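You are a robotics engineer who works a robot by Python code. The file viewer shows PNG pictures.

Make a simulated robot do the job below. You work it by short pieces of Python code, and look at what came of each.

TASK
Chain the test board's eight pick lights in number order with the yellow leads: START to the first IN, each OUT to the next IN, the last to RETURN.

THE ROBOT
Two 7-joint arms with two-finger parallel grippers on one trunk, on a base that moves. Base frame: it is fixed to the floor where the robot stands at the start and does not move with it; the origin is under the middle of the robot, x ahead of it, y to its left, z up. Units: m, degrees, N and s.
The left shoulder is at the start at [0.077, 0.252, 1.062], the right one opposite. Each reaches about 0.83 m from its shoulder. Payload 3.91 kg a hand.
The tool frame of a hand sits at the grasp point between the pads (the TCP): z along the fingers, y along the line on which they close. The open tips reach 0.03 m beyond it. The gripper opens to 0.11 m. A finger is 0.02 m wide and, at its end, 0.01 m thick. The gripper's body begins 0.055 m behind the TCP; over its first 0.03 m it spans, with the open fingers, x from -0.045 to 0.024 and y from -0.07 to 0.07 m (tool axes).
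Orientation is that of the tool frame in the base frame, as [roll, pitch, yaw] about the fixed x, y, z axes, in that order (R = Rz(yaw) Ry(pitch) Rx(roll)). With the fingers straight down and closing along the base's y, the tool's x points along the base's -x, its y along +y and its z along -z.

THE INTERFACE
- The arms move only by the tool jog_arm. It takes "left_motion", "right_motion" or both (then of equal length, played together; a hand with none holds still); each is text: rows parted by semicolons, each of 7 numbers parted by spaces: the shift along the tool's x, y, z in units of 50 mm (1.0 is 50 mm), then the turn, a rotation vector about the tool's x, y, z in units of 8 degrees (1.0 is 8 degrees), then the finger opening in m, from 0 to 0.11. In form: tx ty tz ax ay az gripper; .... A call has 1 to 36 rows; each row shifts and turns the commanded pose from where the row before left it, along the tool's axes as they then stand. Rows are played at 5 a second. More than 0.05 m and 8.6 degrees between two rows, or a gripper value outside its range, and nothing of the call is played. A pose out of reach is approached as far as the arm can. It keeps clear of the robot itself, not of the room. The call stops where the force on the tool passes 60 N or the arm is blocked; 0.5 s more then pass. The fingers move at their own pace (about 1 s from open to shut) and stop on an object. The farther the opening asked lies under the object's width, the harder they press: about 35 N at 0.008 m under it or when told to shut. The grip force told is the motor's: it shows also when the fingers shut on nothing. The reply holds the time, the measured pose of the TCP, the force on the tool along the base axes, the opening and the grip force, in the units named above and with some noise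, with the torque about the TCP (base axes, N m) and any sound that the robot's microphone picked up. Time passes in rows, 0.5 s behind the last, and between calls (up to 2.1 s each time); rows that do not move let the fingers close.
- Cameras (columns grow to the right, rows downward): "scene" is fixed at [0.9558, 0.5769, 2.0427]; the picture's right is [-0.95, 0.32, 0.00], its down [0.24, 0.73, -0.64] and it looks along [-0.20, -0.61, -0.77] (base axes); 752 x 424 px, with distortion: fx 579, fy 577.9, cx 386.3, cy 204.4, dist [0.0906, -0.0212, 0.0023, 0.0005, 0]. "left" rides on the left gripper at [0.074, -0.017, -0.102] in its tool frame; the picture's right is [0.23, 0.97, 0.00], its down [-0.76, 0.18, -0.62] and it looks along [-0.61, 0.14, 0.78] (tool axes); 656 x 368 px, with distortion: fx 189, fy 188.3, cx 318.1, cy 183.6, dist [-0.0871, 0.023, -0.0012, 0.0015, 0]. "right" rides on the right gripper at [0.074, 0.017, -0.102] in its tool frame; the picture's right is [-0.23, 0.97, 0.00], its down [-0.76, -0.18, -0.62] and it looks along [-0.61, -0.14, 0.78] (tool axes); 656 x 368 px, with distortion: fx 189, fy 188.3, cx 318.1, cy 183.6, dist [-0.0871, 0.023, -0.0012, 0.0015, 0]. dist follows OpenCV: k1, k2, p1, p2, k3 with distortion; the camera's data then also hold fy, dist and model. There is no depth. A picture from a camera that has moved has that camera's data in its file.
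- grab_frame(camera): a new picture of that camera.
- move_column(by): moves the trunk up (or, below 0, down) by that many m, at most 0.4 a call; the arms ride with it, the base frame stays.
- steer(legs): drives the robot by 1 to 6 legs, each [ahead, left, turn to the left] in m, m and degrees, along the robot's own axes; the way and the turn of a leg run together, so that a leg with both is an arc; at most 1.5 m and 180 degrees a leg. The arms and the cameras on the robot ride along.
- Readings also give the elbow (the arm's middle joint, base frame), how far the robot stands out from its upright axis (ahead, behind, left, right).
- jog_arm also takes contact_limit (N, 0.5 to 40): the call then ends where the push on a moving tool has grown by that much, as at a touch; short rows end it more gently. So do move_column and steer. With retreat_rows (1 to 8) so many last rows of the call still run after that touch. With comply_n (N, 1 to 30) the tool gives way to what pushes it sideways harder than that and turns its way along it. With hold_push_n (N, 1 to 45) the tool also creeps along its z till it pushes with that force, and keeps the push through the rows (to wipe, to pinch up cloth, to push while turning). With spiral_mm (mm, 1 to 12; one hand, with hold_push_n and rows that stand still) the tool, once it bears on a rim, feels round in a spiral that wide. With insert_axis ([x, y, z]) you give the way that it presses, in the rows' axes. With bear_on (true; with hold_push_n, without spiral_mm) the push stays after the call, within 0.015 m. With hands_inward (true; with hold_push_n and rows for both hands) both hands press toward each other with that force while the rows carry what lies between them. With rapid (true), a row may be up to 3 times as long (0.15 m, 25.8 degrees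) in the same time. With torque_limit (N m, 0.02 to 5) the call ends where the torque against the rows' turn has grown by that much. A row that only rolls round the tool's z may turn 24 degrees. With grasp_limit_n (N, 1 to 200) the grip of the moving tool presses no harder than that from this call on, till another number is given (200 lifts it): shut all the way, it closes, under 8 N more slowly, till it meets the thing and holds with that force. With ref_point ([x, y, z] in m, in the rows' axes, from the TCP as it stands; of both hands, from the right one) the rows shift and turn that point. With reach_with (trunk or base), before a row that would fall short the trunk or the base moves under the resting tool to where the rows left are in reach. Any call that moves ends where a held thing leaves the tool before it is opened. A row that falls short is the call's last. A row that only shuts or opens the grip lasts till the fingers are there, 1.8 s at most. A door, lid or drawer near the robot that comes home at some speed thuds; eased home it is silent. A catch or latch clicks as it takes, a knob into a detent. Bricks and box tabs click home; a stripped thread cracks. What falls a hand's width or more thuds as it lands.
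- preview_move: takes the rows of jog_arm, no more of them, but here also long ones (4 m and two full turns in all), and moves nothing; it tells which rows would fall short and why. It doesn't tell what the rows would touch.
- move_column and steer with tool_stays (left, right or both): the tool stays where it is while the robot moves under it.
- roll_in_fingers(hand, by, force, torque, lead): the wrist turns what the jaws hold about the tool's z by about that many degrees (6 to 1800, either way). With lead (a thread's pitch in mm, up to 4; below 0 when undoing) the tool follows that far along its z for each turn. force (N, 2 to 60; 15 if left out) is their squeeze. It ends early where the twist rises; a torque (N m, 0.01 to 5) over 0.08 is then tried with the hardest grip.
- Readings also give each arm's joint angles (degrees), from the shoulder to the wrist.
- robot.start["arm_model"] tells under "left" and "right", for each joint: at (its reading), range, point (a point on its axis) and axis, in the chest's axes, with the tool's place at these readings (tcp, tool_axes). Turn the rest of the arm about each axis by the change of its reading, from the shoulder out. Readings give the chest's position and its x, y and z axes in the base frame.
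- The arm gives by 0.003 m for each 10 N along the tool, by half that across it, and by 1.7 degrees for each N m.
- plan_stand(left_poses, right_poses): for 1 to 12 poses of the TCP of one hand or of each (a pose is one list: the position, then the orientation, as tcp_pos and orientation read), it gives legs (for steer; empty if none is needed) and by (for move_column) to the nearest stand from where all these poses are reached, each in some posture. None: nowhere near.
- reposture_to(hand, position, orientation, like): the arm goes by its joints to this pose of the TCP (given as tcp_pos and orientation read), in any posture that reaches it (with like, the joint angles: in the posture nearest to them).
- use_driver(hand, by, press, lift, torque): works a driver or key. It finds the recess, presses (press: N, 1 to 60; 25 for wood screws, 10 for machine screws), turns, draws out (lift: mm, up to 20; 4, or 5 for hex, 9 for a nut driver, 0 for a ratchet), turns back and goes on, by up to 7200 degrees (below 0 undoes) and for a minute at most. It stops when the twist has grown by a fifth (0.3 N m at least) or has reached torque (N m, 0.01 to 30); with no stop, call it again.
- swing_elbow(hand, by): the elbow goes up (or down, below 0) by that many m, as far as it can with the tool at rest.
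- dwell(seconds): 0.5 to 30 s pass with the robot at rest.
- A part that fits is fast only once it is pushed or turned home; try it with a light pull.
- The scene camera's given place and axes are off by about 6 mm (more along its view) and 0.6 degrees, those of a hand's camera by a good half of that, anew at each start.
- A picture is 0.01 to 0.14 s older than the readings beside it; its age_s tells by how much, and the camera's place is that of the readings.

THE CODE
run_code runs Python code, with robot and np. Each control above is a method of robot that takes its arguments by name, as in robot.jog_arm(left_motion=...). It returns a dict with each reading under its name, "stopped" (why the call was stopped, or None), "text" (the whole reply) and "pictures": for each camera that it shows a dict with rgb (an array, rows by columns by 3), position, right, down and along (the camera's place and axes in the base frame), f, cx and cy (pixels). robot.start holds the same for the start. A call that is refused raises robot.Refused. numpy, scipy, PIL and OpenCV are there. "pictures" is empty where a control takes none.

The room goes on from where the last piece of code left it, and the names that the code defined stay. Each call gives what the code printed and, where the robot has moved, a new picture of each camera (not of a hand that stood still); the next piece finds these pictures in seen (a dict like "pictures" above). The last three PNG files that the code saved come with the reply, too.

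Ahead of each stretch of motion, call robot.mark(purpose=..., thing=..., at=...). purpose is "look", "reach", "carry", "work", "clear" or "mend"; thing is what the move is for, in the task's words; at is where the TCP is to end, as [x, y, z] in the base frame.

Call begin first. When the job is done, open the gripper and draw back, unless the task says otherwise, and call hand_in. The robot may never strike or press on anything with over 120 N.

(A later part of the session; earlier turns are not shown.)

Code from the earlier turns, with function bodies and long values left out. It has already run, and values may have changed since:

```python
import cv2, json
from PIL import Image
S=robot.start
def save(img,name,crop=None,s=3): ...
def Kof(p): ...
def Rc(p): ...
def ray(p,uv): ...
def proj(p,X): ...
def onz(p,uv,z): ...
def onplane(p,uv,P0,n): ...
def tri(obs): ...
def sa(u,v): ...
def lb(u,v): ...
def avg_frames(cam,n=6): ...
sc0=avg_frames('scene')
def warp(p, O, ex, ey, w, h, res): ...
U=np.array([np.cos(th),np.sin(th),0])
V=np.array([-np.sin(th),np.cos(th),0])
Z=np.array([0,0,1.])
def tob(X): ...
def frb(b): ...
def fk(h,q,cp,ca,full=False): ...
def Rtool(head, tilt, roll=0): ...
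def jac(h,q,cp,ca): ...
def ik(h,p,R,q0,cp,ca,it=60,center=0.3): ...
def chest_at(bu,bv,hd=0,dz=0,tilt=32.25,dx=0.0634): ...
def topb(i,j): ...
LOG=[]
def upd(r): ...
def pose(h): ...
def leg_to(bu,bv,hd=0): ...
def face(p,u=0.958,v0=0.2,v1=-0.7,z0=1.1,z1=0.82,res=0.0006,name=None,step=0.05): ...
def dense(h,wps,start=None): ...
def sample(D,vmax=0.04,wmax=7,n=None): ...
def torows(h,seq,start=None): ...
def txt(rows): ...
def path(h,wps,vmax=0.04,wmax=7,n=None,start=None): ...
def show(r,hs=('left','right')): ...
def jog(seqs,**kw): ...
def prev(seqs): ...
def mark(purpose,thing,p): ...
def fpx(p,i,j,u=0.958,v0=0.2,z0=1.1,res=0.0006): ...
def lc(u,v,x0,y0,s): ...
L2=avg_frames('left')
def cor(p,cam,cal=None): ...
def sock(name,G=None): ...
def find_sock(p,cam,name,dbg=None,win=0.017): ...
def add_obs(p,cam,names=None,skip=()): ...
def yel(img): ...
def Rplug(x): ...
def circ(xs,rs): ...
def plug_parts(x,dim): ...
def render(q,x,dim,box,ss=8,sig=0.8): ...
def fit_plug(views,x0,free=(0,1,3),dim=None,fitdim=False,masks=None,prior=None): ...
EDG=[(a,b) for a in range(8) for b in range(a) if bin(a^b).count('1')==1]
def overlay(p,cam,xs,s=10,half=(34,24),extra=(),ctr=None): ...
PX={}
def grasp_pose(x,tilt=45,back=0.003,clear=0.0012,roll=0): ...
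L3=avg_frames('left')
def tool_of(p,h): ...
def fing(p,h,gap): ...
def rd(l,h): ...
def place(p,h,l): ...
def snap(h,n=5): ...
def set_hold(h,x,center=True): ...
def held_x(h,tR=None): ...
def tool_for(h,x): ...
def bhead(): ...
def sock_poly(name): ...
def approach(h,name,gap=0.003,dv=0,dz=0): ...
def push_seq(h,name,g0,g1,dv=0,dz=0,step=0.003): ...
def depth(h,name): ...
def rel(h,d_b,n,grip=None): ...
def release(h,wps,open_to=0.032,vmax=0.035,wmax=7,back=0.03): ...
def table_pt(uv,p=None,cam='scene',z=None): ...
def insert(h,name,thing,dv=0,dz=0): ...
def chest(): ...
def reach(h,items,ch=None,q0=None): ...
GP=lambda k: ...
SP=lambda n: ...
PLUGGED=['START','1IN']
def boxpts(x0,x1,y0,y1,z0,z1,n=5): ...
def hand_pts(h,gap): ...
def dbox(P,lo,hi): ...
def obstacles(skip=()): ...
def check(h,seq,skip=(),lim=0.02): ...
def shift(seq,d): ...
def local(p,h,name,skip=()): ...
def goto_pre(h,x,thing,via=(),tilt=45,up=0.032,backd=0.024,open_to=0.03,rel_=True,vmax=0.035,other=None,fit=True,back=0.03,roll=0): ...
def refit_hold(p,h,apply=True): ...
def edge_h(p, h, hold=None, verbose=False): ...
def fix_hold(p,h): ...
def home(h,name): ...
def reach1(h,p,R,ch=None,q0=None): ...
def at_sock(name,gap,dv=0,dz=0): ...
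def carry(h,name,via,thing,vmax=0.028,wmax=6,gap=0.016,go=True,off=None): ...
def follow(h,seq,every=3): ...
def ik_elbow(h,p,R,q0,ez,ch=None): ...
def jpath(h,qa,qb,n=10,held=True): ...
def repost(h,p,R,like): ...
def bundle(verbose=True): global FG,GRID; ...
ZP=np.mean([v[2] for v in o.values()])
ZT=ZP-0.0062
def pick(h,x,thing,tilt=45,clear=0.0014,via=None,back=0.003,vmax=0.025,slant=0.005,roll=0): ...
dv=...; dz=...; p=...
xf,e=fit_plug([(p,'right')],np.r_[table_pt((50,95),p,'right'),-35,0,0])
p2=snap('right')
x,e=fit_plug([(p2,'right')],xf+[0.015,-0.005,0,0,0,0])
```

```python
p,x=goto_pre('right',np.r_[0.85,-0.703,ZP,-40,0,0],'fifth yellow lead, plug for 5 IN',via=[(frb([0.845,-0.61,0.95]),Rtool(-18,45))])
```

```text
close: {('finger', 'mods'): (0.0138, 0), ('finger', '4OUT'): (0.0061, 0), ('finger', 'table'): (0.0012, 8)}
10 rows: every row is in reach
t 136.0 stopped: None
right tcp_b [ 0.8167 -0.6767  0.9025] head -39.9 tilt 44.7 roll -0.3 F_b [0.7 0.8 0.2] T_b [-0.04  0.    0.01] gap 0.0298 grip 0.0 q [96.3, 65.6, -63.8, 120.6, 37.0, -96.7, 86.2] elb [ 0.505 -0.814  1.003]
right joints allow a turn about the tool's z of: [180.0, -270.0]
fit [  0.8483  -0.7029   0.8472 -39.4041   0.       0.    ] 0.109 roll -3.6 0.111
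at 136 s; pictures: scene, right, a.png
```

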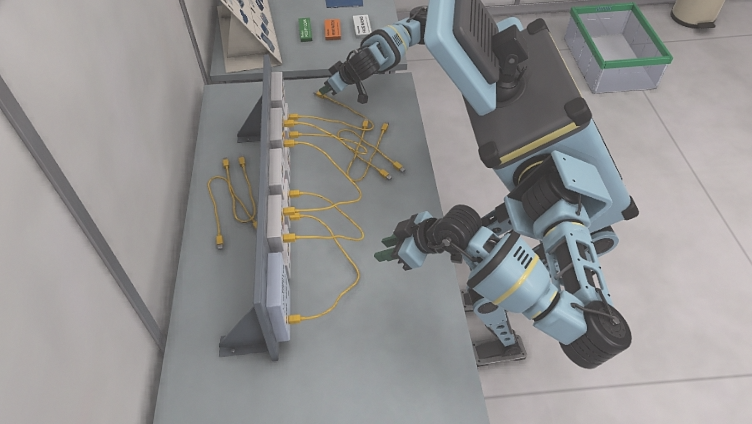

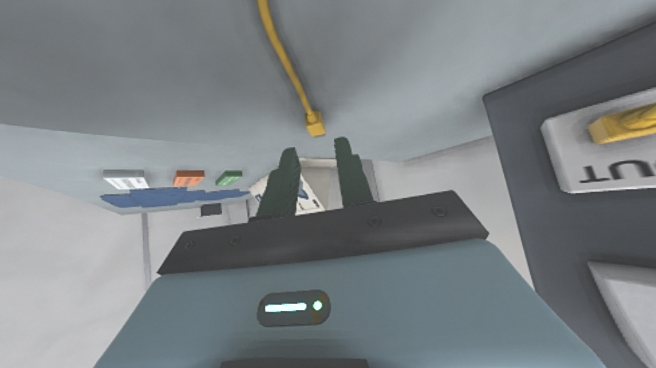

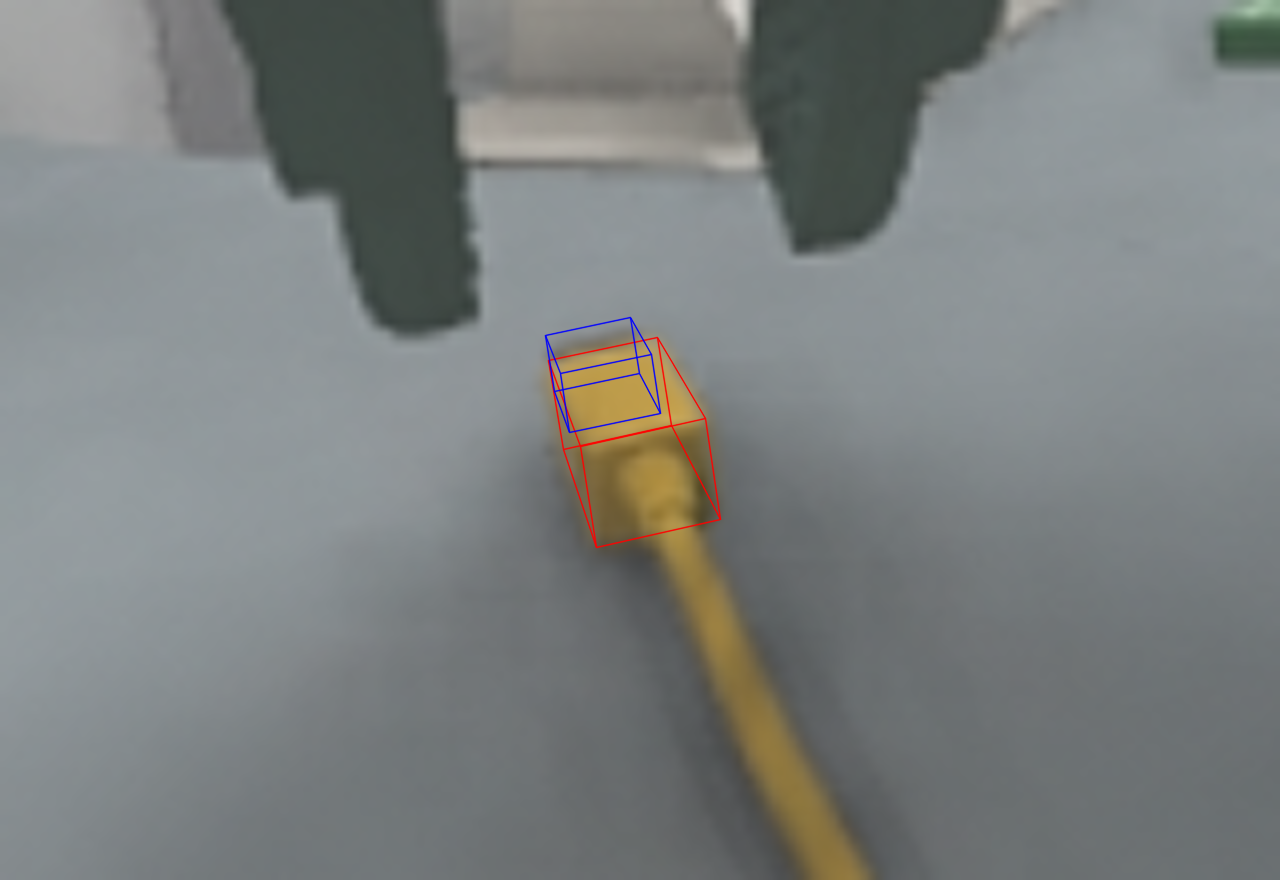

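```python
if pick('right',x,'fifth yellow lead, plug for 5 IN',slant=0.008):
    p=carry('right','5IN',[[0.852,-0.692,0.88,-36],[0.865,-0.58,0.985,-15],[0.88,-0.485,1.008,-3]],'fifth yellow lead, plug to 5 IN')
    if p: dv,dz=local(p,'right','5IN'); print(edge_h(p,'right')*1000)
```

```text
t 137.6 stopped: None
right tcp_b [ 0.8337 -0.6914  0.871 ] head -39.6 tilt 45.3 roll 0.1 F_b [0.1 0.9 1.9] T_b [-0.02 -0.01 -0.01] gap 0.0137 grip 34.7 q [94.7, 65.5, -67.0, 115.5, 33.7, -89.7, 86.1] elb [ 0.504 -0.814  0.997]
right joints allow a turn about the tool's z of: [180.0, -270.0]
hold [0.0045 0.     0.0287] FLAT
close: {('finger', 'table'): (0.0157, 0)}
13 rows: every row is in reach
t 140.7 stopped: None
right tcp_b [ 0.8839 -0.4606  1.0339] head -0.7 tilt 44.9 roll 0.1 F_b [-1.5 -0.   1.1] T_b [0.01 0.02 0.01] gap 0.0137 grip 35.3 q [115.4, 39.4, -62.3, 109.8, 51.2, -93.9, 59.8] elb [ 0.627 -0.712  1.043]
right joints allow a turn about the tool's z of: [140.0, -250.0]
held [ 0.901  -0.4608  1.0104 -0.7293  0.1     0.0708]
[('5OUT', [-0.5, 0.5]), ('6OUT', [-0.7, 0.7]), ('7OUT', [-0.5, 0.2])] -> [-0.44  0.46]
[-1.  -1.3]
at 141 s; pictures: scene, right, a.png
```

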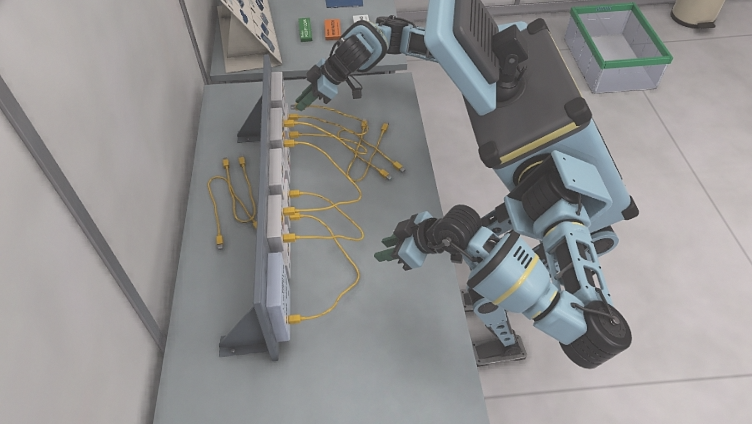

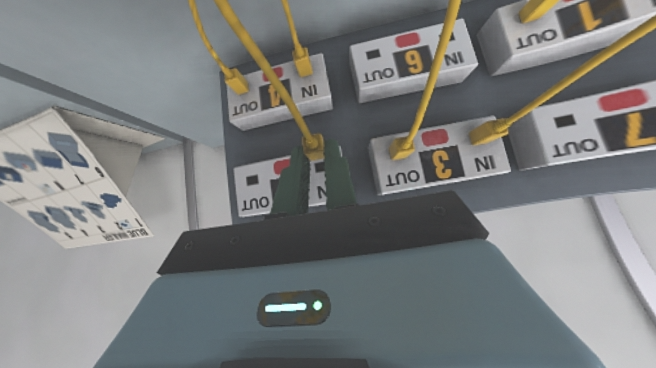

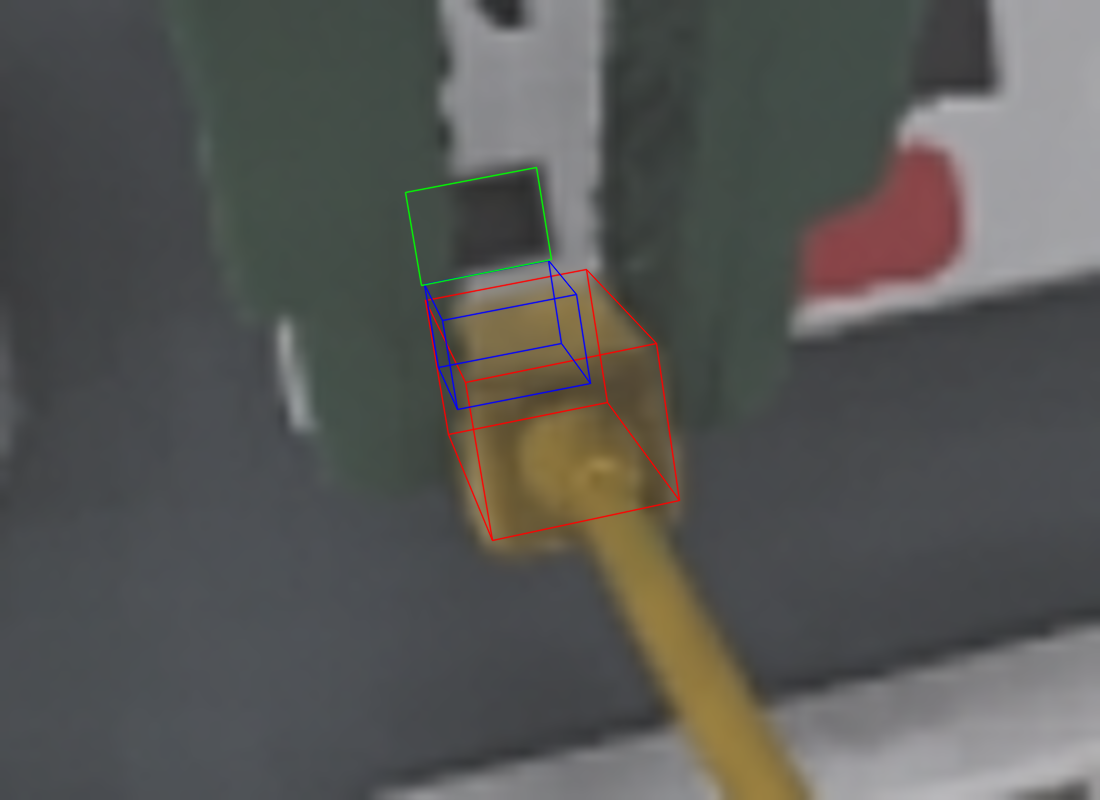

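```python
if fix_hold(p,'right'):
    ok=insert('right','5IN','fifth yellow lead, plug into 5 IN',dv,dz); print(ok)
    if ok: PLUGGED.append('5IN')
sc=snap('scene',8); save(sc['rgb'],'a.png',(270,85,440,225),7)
def topview(p,cam='scene',u0=1.25,u1=0.5,v0=0.35,v1=-0.85,res=0.0008,z=None,name=None):
    w=warp(cor(p,cam),frb([u0,v0,ZT+0.003 if z is None else z]),-V,-U,int((v0-v1)/res),int((u0-u1)/res),res)
    for v in np.arange(np.floor(v0*10)/10,v1,-0.1):
        i=int(round((v0-v)/res)); w[:,i:i+1]=w[:,i:i+1]*0.8; cv2.putText(w,'%.1f'%v,(i+2,14),0,.45,(255,0,0),1)
    for u in np.arange(np.floor(u0*10)/10,u1,-0.1):
        j=int(round((u0-u)/res)); w[j:j+1]=w[j:j+1]*0.8; cv2.putText(w,'%.1f'%u,(2,j-2),0,.45,(255,0,0),1)
    if name: Image.fromarray(w).save(name)
    return w
topview(sc,name='b.png')
save(sc['rgb'],'c.png',(195,145,275,260),10)
```

```text
edges mm [-1.  -1.3]
t 142.3 stopped: None
right tcp_b [ 0.9026 -0.463   1.0405] head -0.7 tilt 44.9 roll 0.1 F_b [-0.4  0.9  0.8] T_b [ 0.01 -0.04  0.01] gap 0.0137 grip 34.9 q [116.1, 38.0, -62.0, 105.3, 51.1, -92.6, 57.1] elb [ 0.63  -0.709  1.047]
right joints allow a turn about the tool's z of: [150.0, -240.0]
nose tip from socket (in, left, up) mm [ 4.1 -0.6  0.2] angles [-0.7  0.1  0.1]
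nose tip from socket (in, left, up) mm [ 4.1 -0.6  0.2] angles [-0.7  0.1  0.1]
t 143.7 stopped: None
right tcp_b [ 0.9146 -0.4633  1.0409] head -0.5 tilt 44.2 roll 0.0 F_b [-12.3  -0.8  -0.5] T_b [-0.03  0.3  -0.02] gap 0.0137 grip 35.2 q [116.4, 36.6, -62.1, 101.6, 51.3, -91.8, 55.0] elb [ 0.632 -0.701  1.046]
right joints allow a turn about the tool's z of: [180.0, -240.0]
heard: snap
nose tip from socket (in, left, up) mm [15.8 -0.8  0. ] angles [-0.5  0.8  0. ]
t 144.4 stopped: None
right tcp_b [ 0.9144 -0.4626  1.0392] head -0.4 tilt 45.0 roll 0.2 F_b [4.9 1.8 0.2] T_b [ 0.04 -0.11  0.07] gap 0.0137 grip 34.9 q [116.0, 37.2, -61.8, 103.1, 50.6, -91.5, 55.7] elb [ 0.633 -0.7    1.046]
right joints allow a turn about the tool's z of: [180.0, -240.0]
nose tip from socket (in, left, up) mm [16.   0.1 -1.1] angles [-0.4 -0.   0.2]
True
at 144 s; pictures: scene, right, a.png, b.png, c.png
```

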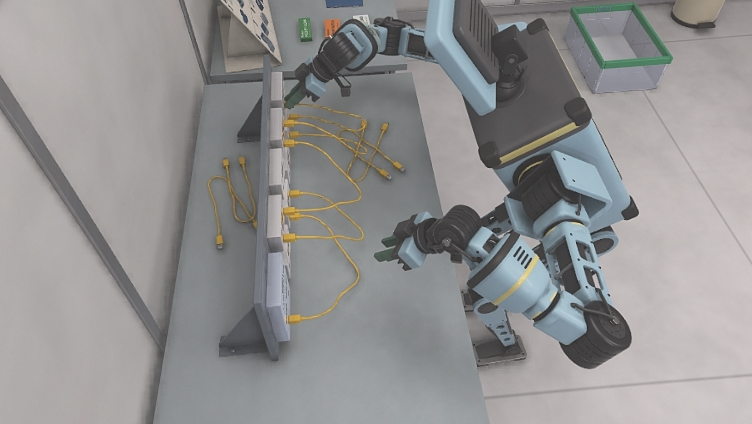

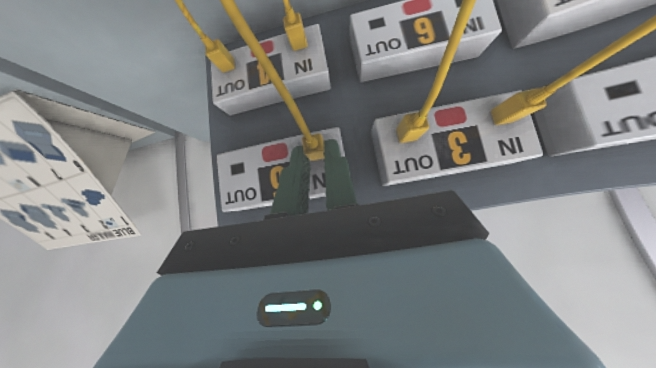

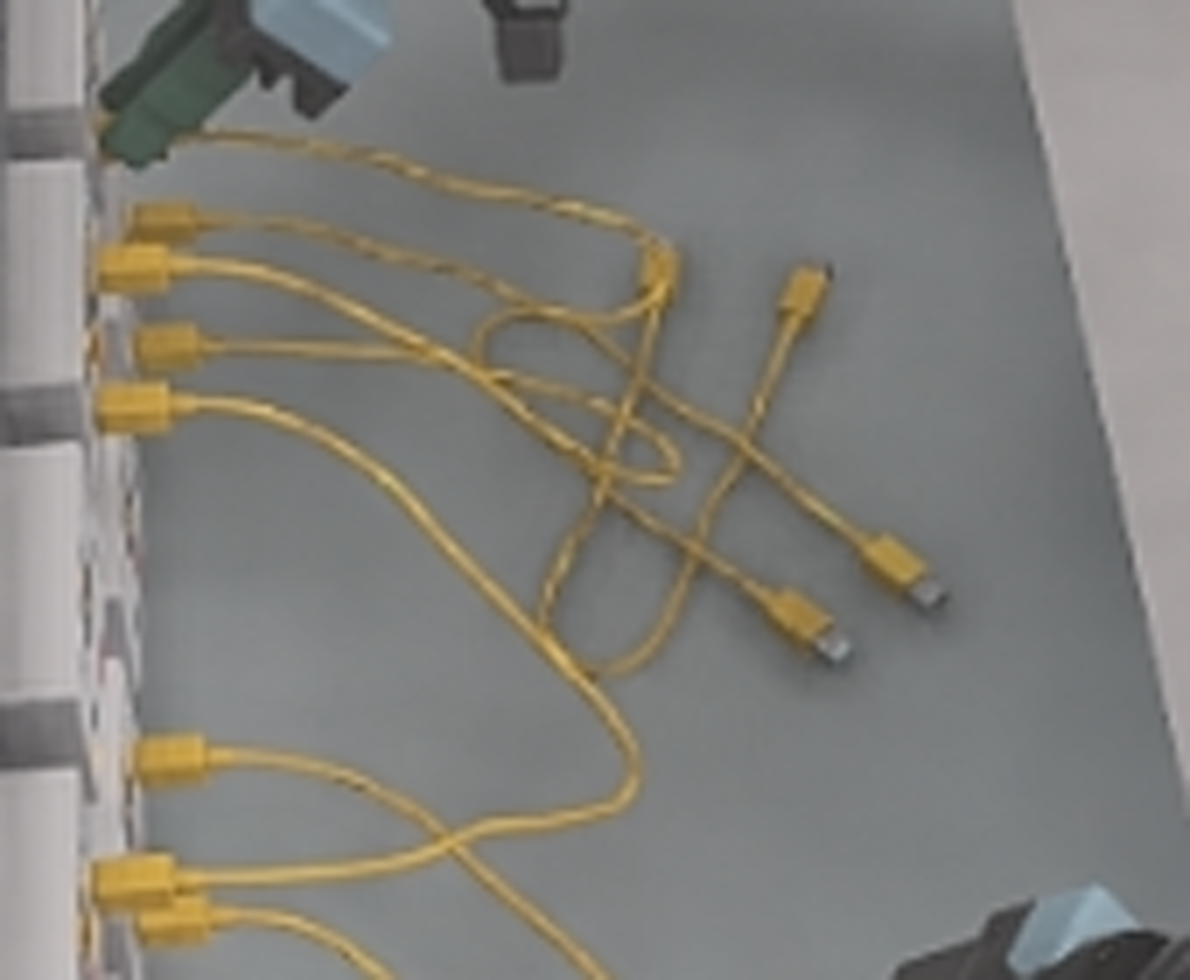

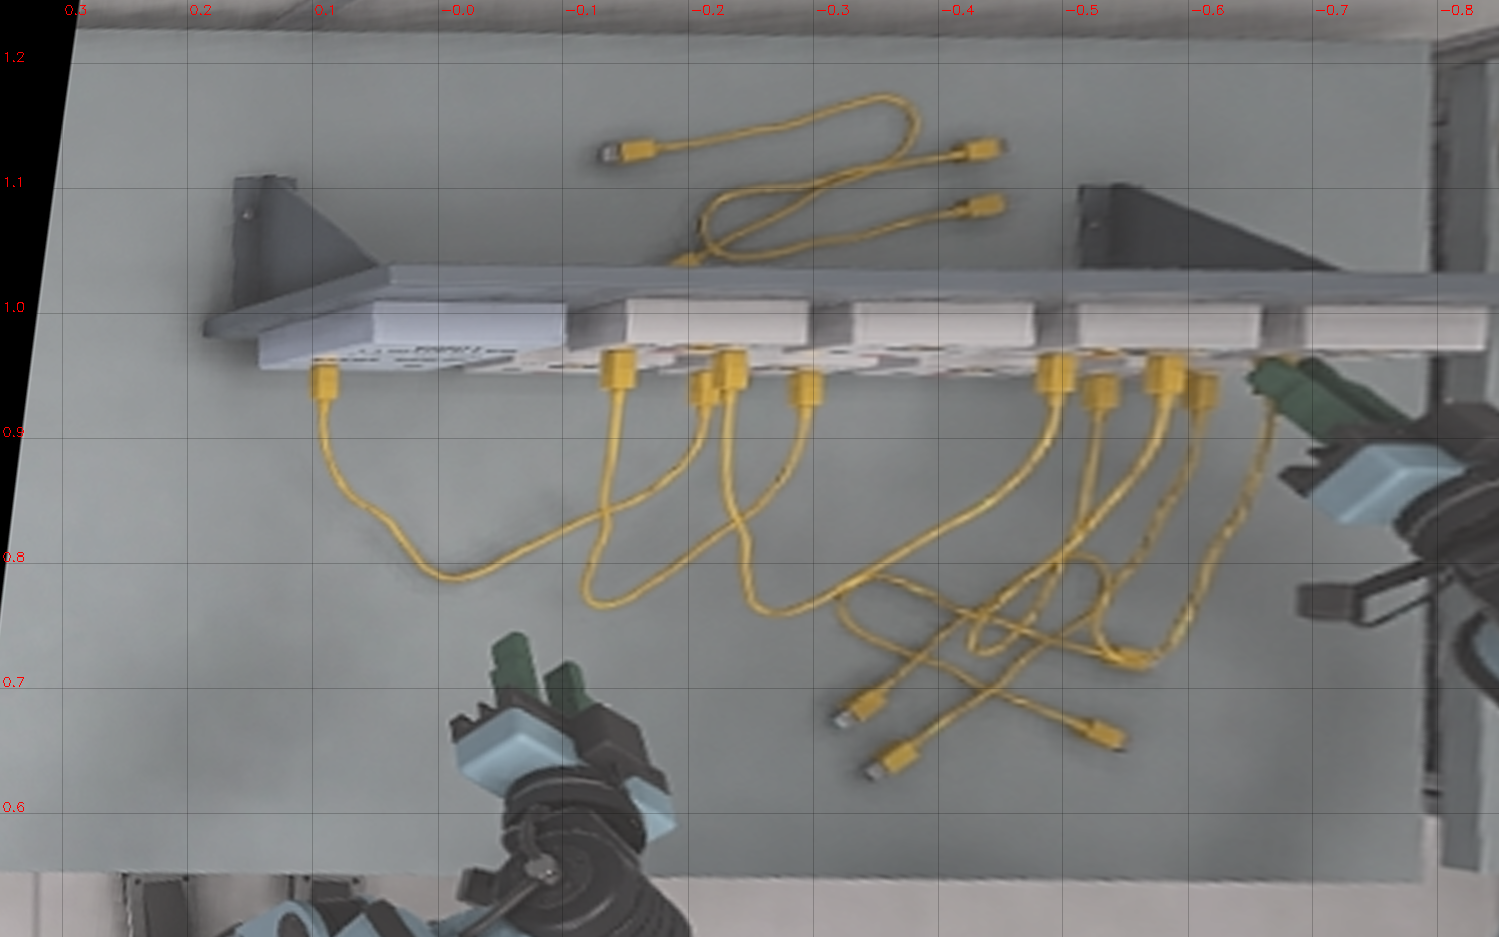

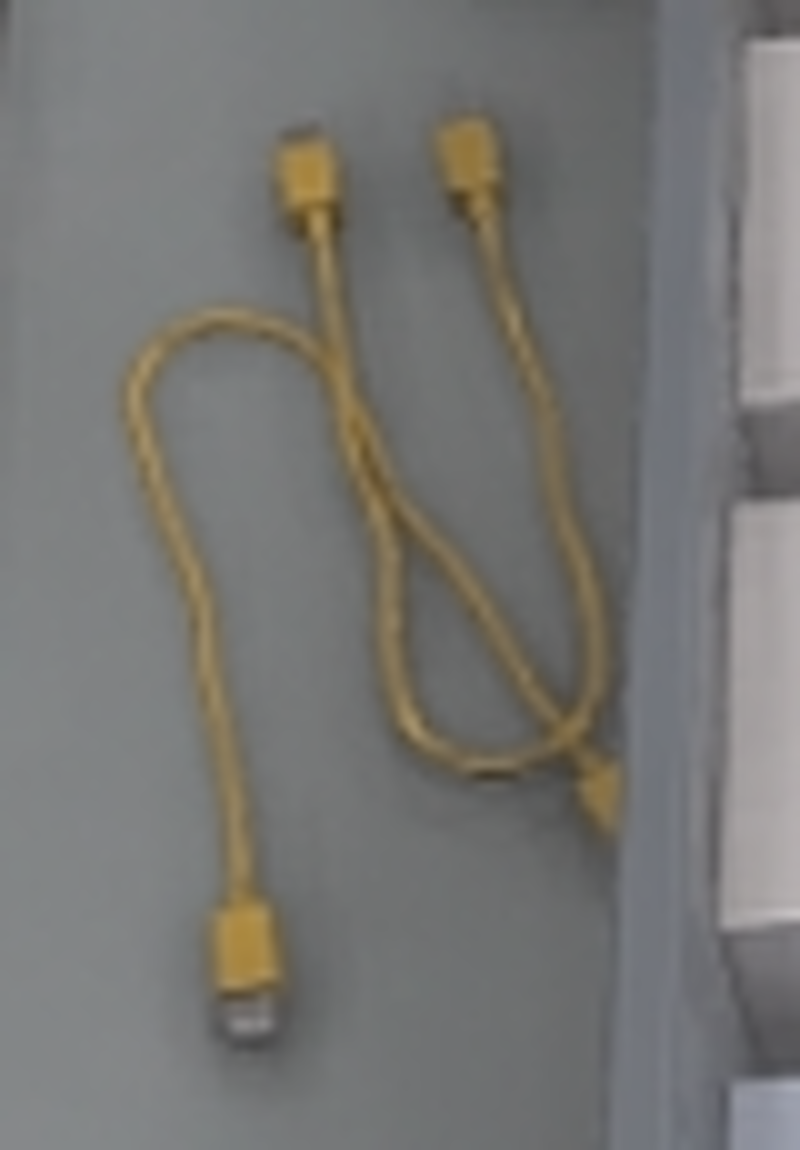

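```python
def boxc(x0,x1,y0,y1,z0,z1): return np.array([[a,b,c] for a in(x0,x1) for b in(y0,y1) for c in(z0,z1)])
def draw_boxes(p,cam,boxes,ctr,half=(50,50),s=10):
    q=cor(p,cam); c=proj(q,ctr); x0=int(c[0])-half[0]; y0=int(c[1])-half[1]
    pad=cv2.copyMakeBorder(p['rgb'],200,200,200,200,cv2.BORDER_CONSTANT)
    im=cv2.resize(pad[y0+200:y0+200+2*half[1],x0+200:x0+200+2*half[0]],None,fx=s,fy=s,interpolation=cv2.INTER_CUBIC)
    for P,col in boxes:
        uv=[tuple(int(round(t)) for t in a) for a in (proj(q,P)-[x0,y0]+0.5)*s-0.5]
        for a,b in EDG: cv2.line(im,uv[a],uv[b],col,1,cv2.LINE_AA)
    return im
def hand_boxes(h,t,R):
    cy=-0.017 if h=='left' else 0.017
    return [(boxc(*b)@R.T+t,c) for b,c in (((-.028,.024,-.054,.054,-.1,-.055),(255,0,0)),((-.045,-.02,-.016,.016,-.092,-.058),(0,255,0)),((.066,.098,cy-.02,cy+.02,-.122,-.094),(0,0,255)))]
t,R=rd(LOG[0],'right'); a=draw_boxes(L3,'left',hand_boxes('right',t,R),t-0.1*R[:,2],(60,50),7)[::-1,::-1]
t,R=pose('left'); b=draw_boxes(sc,'scene',hand_boxes('left',t,R),t-0.08*R[:,2],(50,50),7)
Image.fromarray(np.hstack([a,b])).save('a.png')
t,R=pose('right'); a=draw_boxes(sc,'scene',hand_boxes('right',t,R),t-0.08*R[:,2],(50,40),8)
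t,R=rd(S,'right'); b=draw_boxes(sc0,'scene',hand_boxes('right',t,R),t-0.08*R[:,2],(40,40),8)
Image.fromarray(np.hstack([a,b])).save('b.png')
qs=cor(sc0,'scene')
# board top: right front corner in the scene and the left camera
X,e=tri([(qs,sa(358,60)),(cor(L2,'left'),(655-(1416+.5)/2.4+.5,367-(351+.5)/2.4+.5))]); print(tob(X),e)
for uv in ((325,1052),(298,1052),(358,60),(337,60)): print(uv,tob(onz(qs,sa(*uv),X[2])))
print(tob(onz(qs,sa(392,1280),ZT)),tob(onz(qs,sa(368,1280),ZT)))
```

```text
[ 0.9712 -0.5886  1.0871] [0.0001, 0.0001]
(325, 1052) [0.9784 0.1872 1.0871]
(298, 1052) [0.9908 0.1856 1.0871]
(358, 60) [ 0.9711 -0.5887  1.0871]
(337, 60) [ 0.9851 -0.5901  1.0871]
[0.9811 0.185  0.841 ] [0.9941 0.1834 0.841 ]
at 144 s; pictures: a.png, b.png
```

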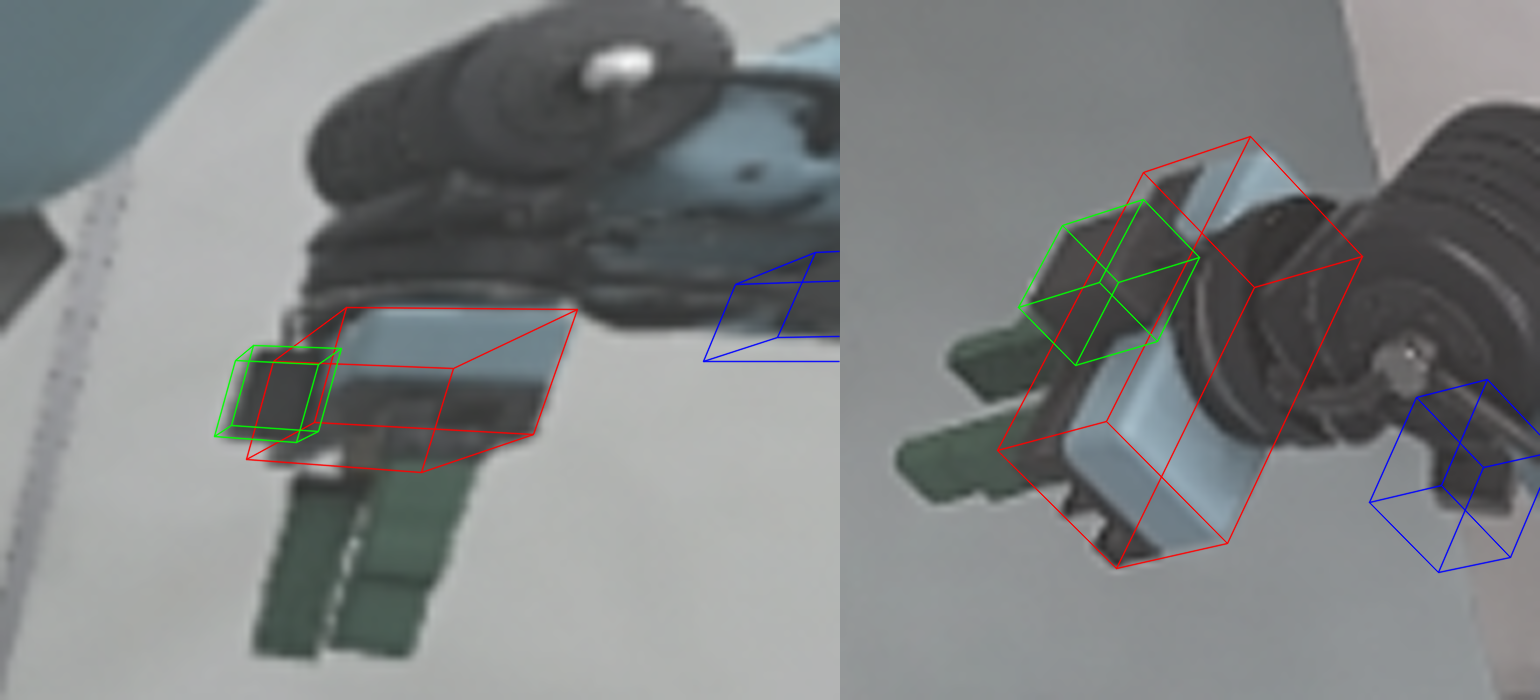

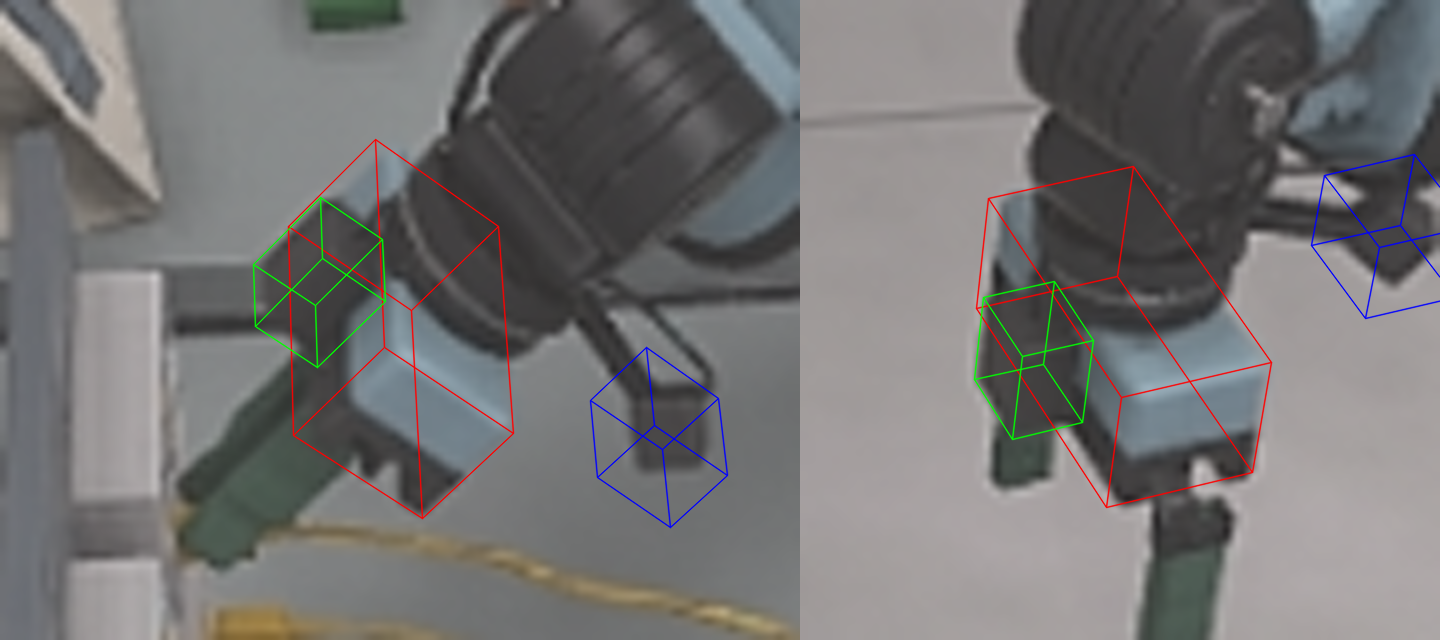

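```python
Lp=snap('left',8); save(Lp['rgb'][::-1,::-1],'a.png',(280,150,656,368),4)
xD1,e=fit_plug([(sc,'scene')],PX['D1']); xD0,e0=fit_plug([(sc,'scene')],PX['D0']); print(xD1,e,xD0,e0)
g,Rg,f=grasp_pose(xD1,50)
q,e,mg,pts=reach1('right',g,Rg,q0=[100,40,-70,102,115,-84,-69]); print(q.round(),e,mg,tob(pts).round(3))
```

```text
[  0.6876  -0.3372   0.8472 129.2547   0.       0.    ] 0.1693864 [  0.6453  -0.3629   0.8472 127.4046   0.       0.    ] 0.14892954
[ 94.  38. -65. 102. 117. -84. -70.] 4.2277539904880905e-16 31.408153621083372 [[ 0.353 -0.451  1.062]
 [ 0.353 -0.521  1.062]
 [ 0.422 -0.583  1.026]
 [ 0.605 -0.705  0.943]
 [ 0.681 -0.638  0.952]
 [ 0.792 -0.465  0.991]
 [ 0.765 -0.432  0.956]]
at 144 s; pictures: a.png
```

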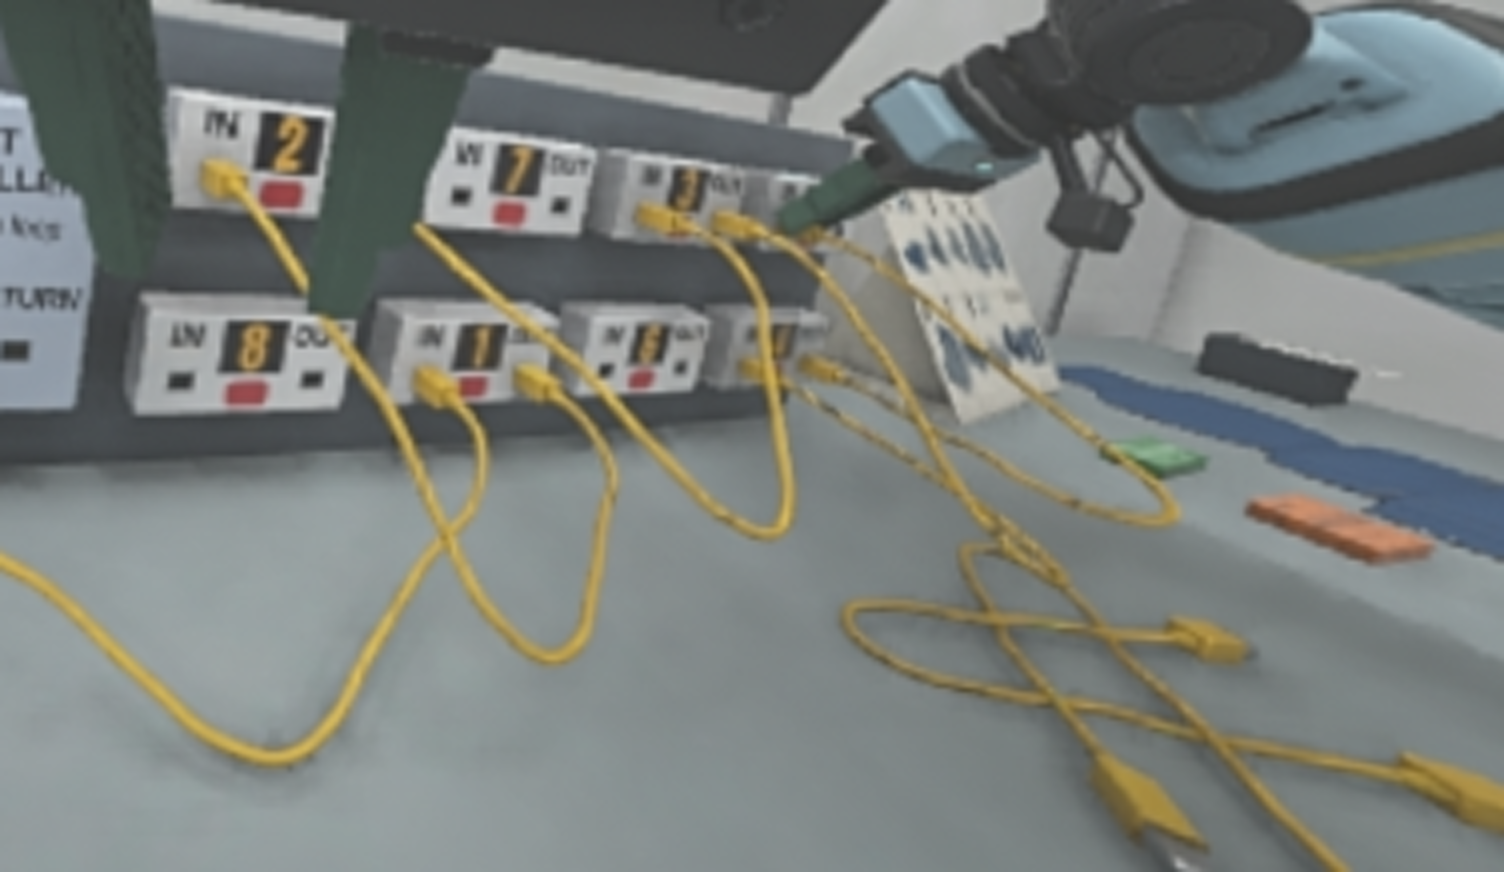

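```python
def lpx(u,v,x0=280,y0=150,s=4): a=lc(u,v,x0,y0,s); return (655-a[0],367-a[1])
for nm,a,b in (('F',(1178,515),(670,275)),('G',(1062,578),(680,462)),('A',(775,536),(636,795))):
    X,e=tri([(cor(Lp,'left'),lpx(*a)),(cor(sc,'scene'),lc(*b,270,85,7))]); print(nm,tob(X),e)
xr=xD0.copy(); xr[3]-=180
g,Rg,f=grasp_pose(xr,20,back=0.008); pre=g+0.035*Z-0.012*f
sl=path('left',[(frb([0.655,-0.15,1.0]),Rtool(-45,30)),(pre,Rg,0.028)],vmax=0.035)
sr=release('right',[(frb([0.76,-0.52,1.10]),Rtool(35,48))],open_to=0.03)
check('left',sl+[(g,Rg,0.028)]); check('right',sr[1:])
pv=prev({'left':sl+[(g,Rg,0.028)],'right':sr})
if 'every row is in reach' in pv['text']:
    mark('reach','sixth yellow lead, to draw it out from under the others',g)
    r=jog({'left':sl,'right':sr})
    p=snap('left'); x,e=fit_plug([(p,'left')],xD0); print(x,e)
    Image.fromarray(overlay(p,'left',[x],s=8,half=(80,55))).save('a.png')
```

```text
F [ 0.7246 -0.4577  0.9296] [0.0011, 0.0011]
G [ 0.7302 -0.3781  0.9014] [0.0003, 0.0003]
A [ 0.7606 -0.1904  0.9258] [0.0048, 0.0048]
close: {('finger', 'table'): (0.0012, 15)}
close: {('finger', 'mods'): (0.0143, 0), ('finger', '5IN'): (0.0071, 0)}
16 rows: every row is in reach
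t 148.9 stopped: None
left tcp_b [ 0.6335 -0.3486  0.9098] head -52.6 tilt 20.0 roll -0.1 F_b [-0.3 -0.4 -0.1] T_b [-0.02  0.04 -0.01] gap 0.0277 grip 0.0 q [138.8, 7.3, -97.9, 120.6, 83.0, -67.3, 64.2] elb [ 0.673 -0.007  1.151]
right tcp_b [ 0.7578 -0.5208  1.0998] head 34.9 tilt 47.8 roll -0.1 F_b [ 0.6 -0.1 -0.5] T_b [-0.01 -0.01  0.04] gap 0.0298 grip 0.0 q [110.8, 65.3, -41.3, 126.0, 88.6, -80.4, 24.9] elb [ 0.511 -0.814  1.053]
left joints allow a turn about the tool's z of: [230.0, -110.0]
right joints allow a turn about the tool's z of: [140.0, -190.0]
[  0.6451  -0.3636   0.8472 125.4448   0.       0.    ] 0.10608364
at 149 s; pictures: scene, right, left, a.png
```

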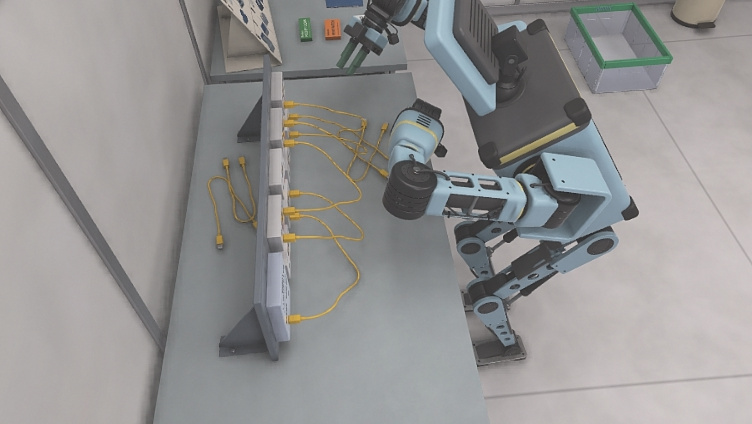

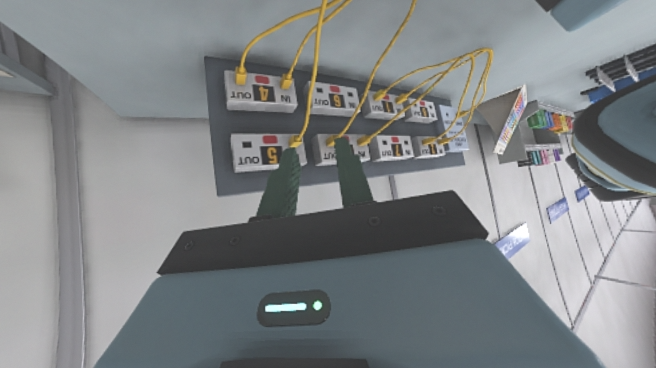

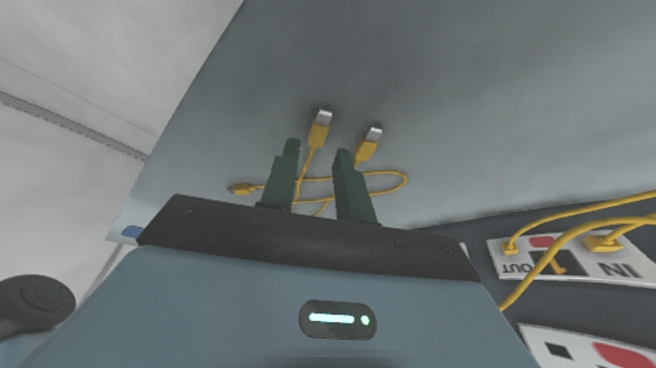

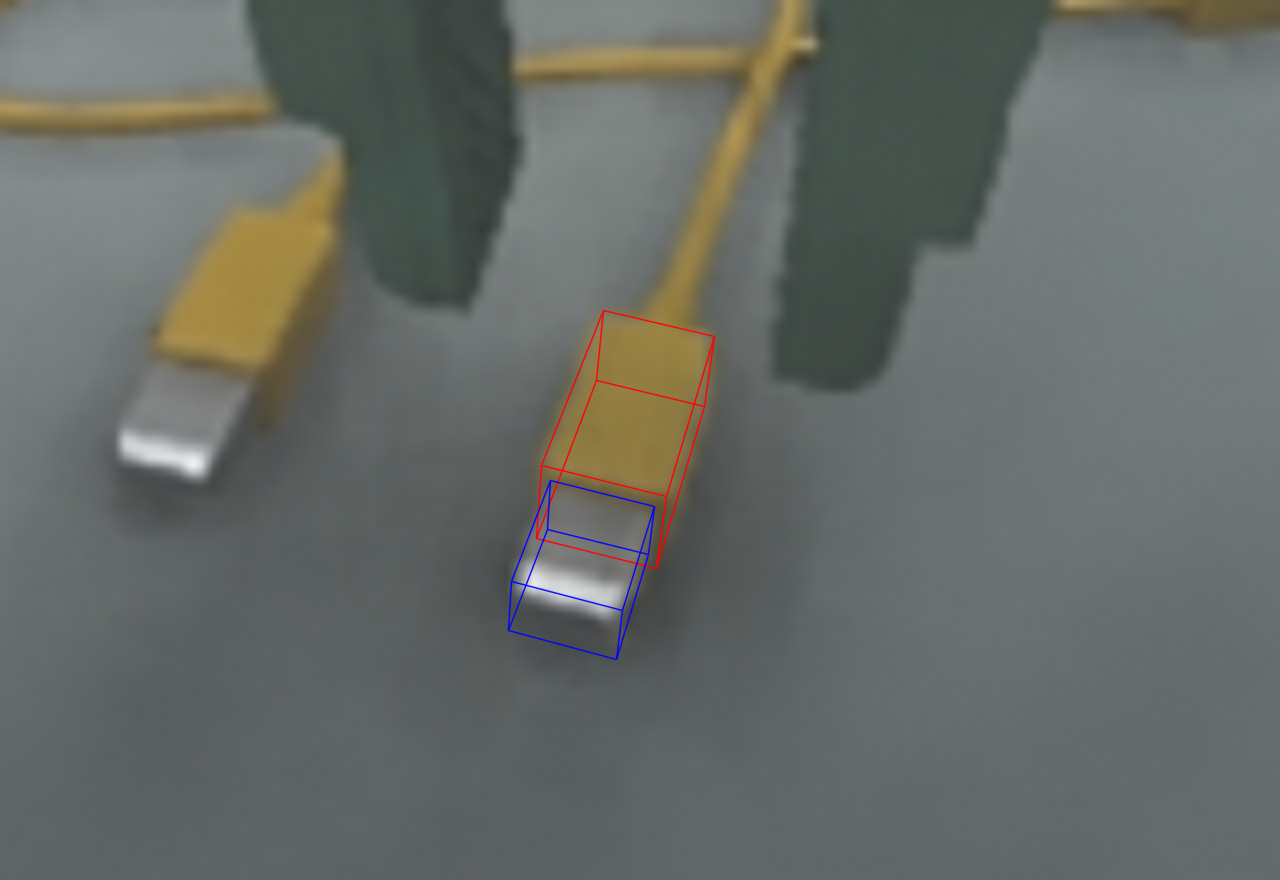

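```python
xr=x.copy(); xr[3]-=180
if pick('left',xr,'sixth yellow lead, to draw it out from under the others',tilt=20,back=0.008,slant=0.004):
    z=ZP+0.004
    via=[[0.636,-0.349,z,-57,0,0],[0.611,-0.29,z,-72,0,0],[0.603,-0.20,z,-86,0,0],[0.607,-0.115,ZP+0.0015,-92,0,0]]
    seq=path('left',[tool_for('left',np.array(w,float)) for w in via],vmax=0.025)
    pv=prev({'left':seq})
    if 'every row is in reach' in pv['text']:
        mark('carry','sixth yellow lead, out from under the others',seq[-1][0]); r=jog({'left':seq})
        p=snap('left'); sc=snap('scene'); save(p['rgb'][::-1,::-1],'a.png',(150,120,550,368),3.5); topview(sc,name='b.png',u0=1.0)
```

```text
t 150.5 stopped: None
left tcp_b [ 0.6384 -0.3552  0.8713] head -54.4 tilt 20.0 roll -0.0 F_b [ 0.4 -0.1  0. ] T_b [-0.01  0.03  0.01] gap 0.0139 grip 34.2 q [134.6, 5.7, -101.5, 118.5, 77.8, -65.1, 62.7] elb [ 0.678 -0.015  1.125]
left joints allow a turn about the tool's z of: [230.0, -130.0]
hold [0.0008 0.     0.0282] FLAT
12 rows: every row is in reach
t 153.4 stopped: None
left tcp_b [ 0.6065 -0.1078  0.8784] head -91.7 tilt 19.8 roll -0.3 F_b [ 0.   0.3 -1.1] T_b [ 0.   -0.01  0.01] gap 0.0138 grip 35.1 q [138.0, 59.4, -108.6, 143.2, 94.5, -61.2, -10.5] elb [0.541 0.256 1.104]
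left joints allow a turn about the tool's z of: [160.0, -180.0]
at 153 s; pictures: scene, left, a.png, b.png
```

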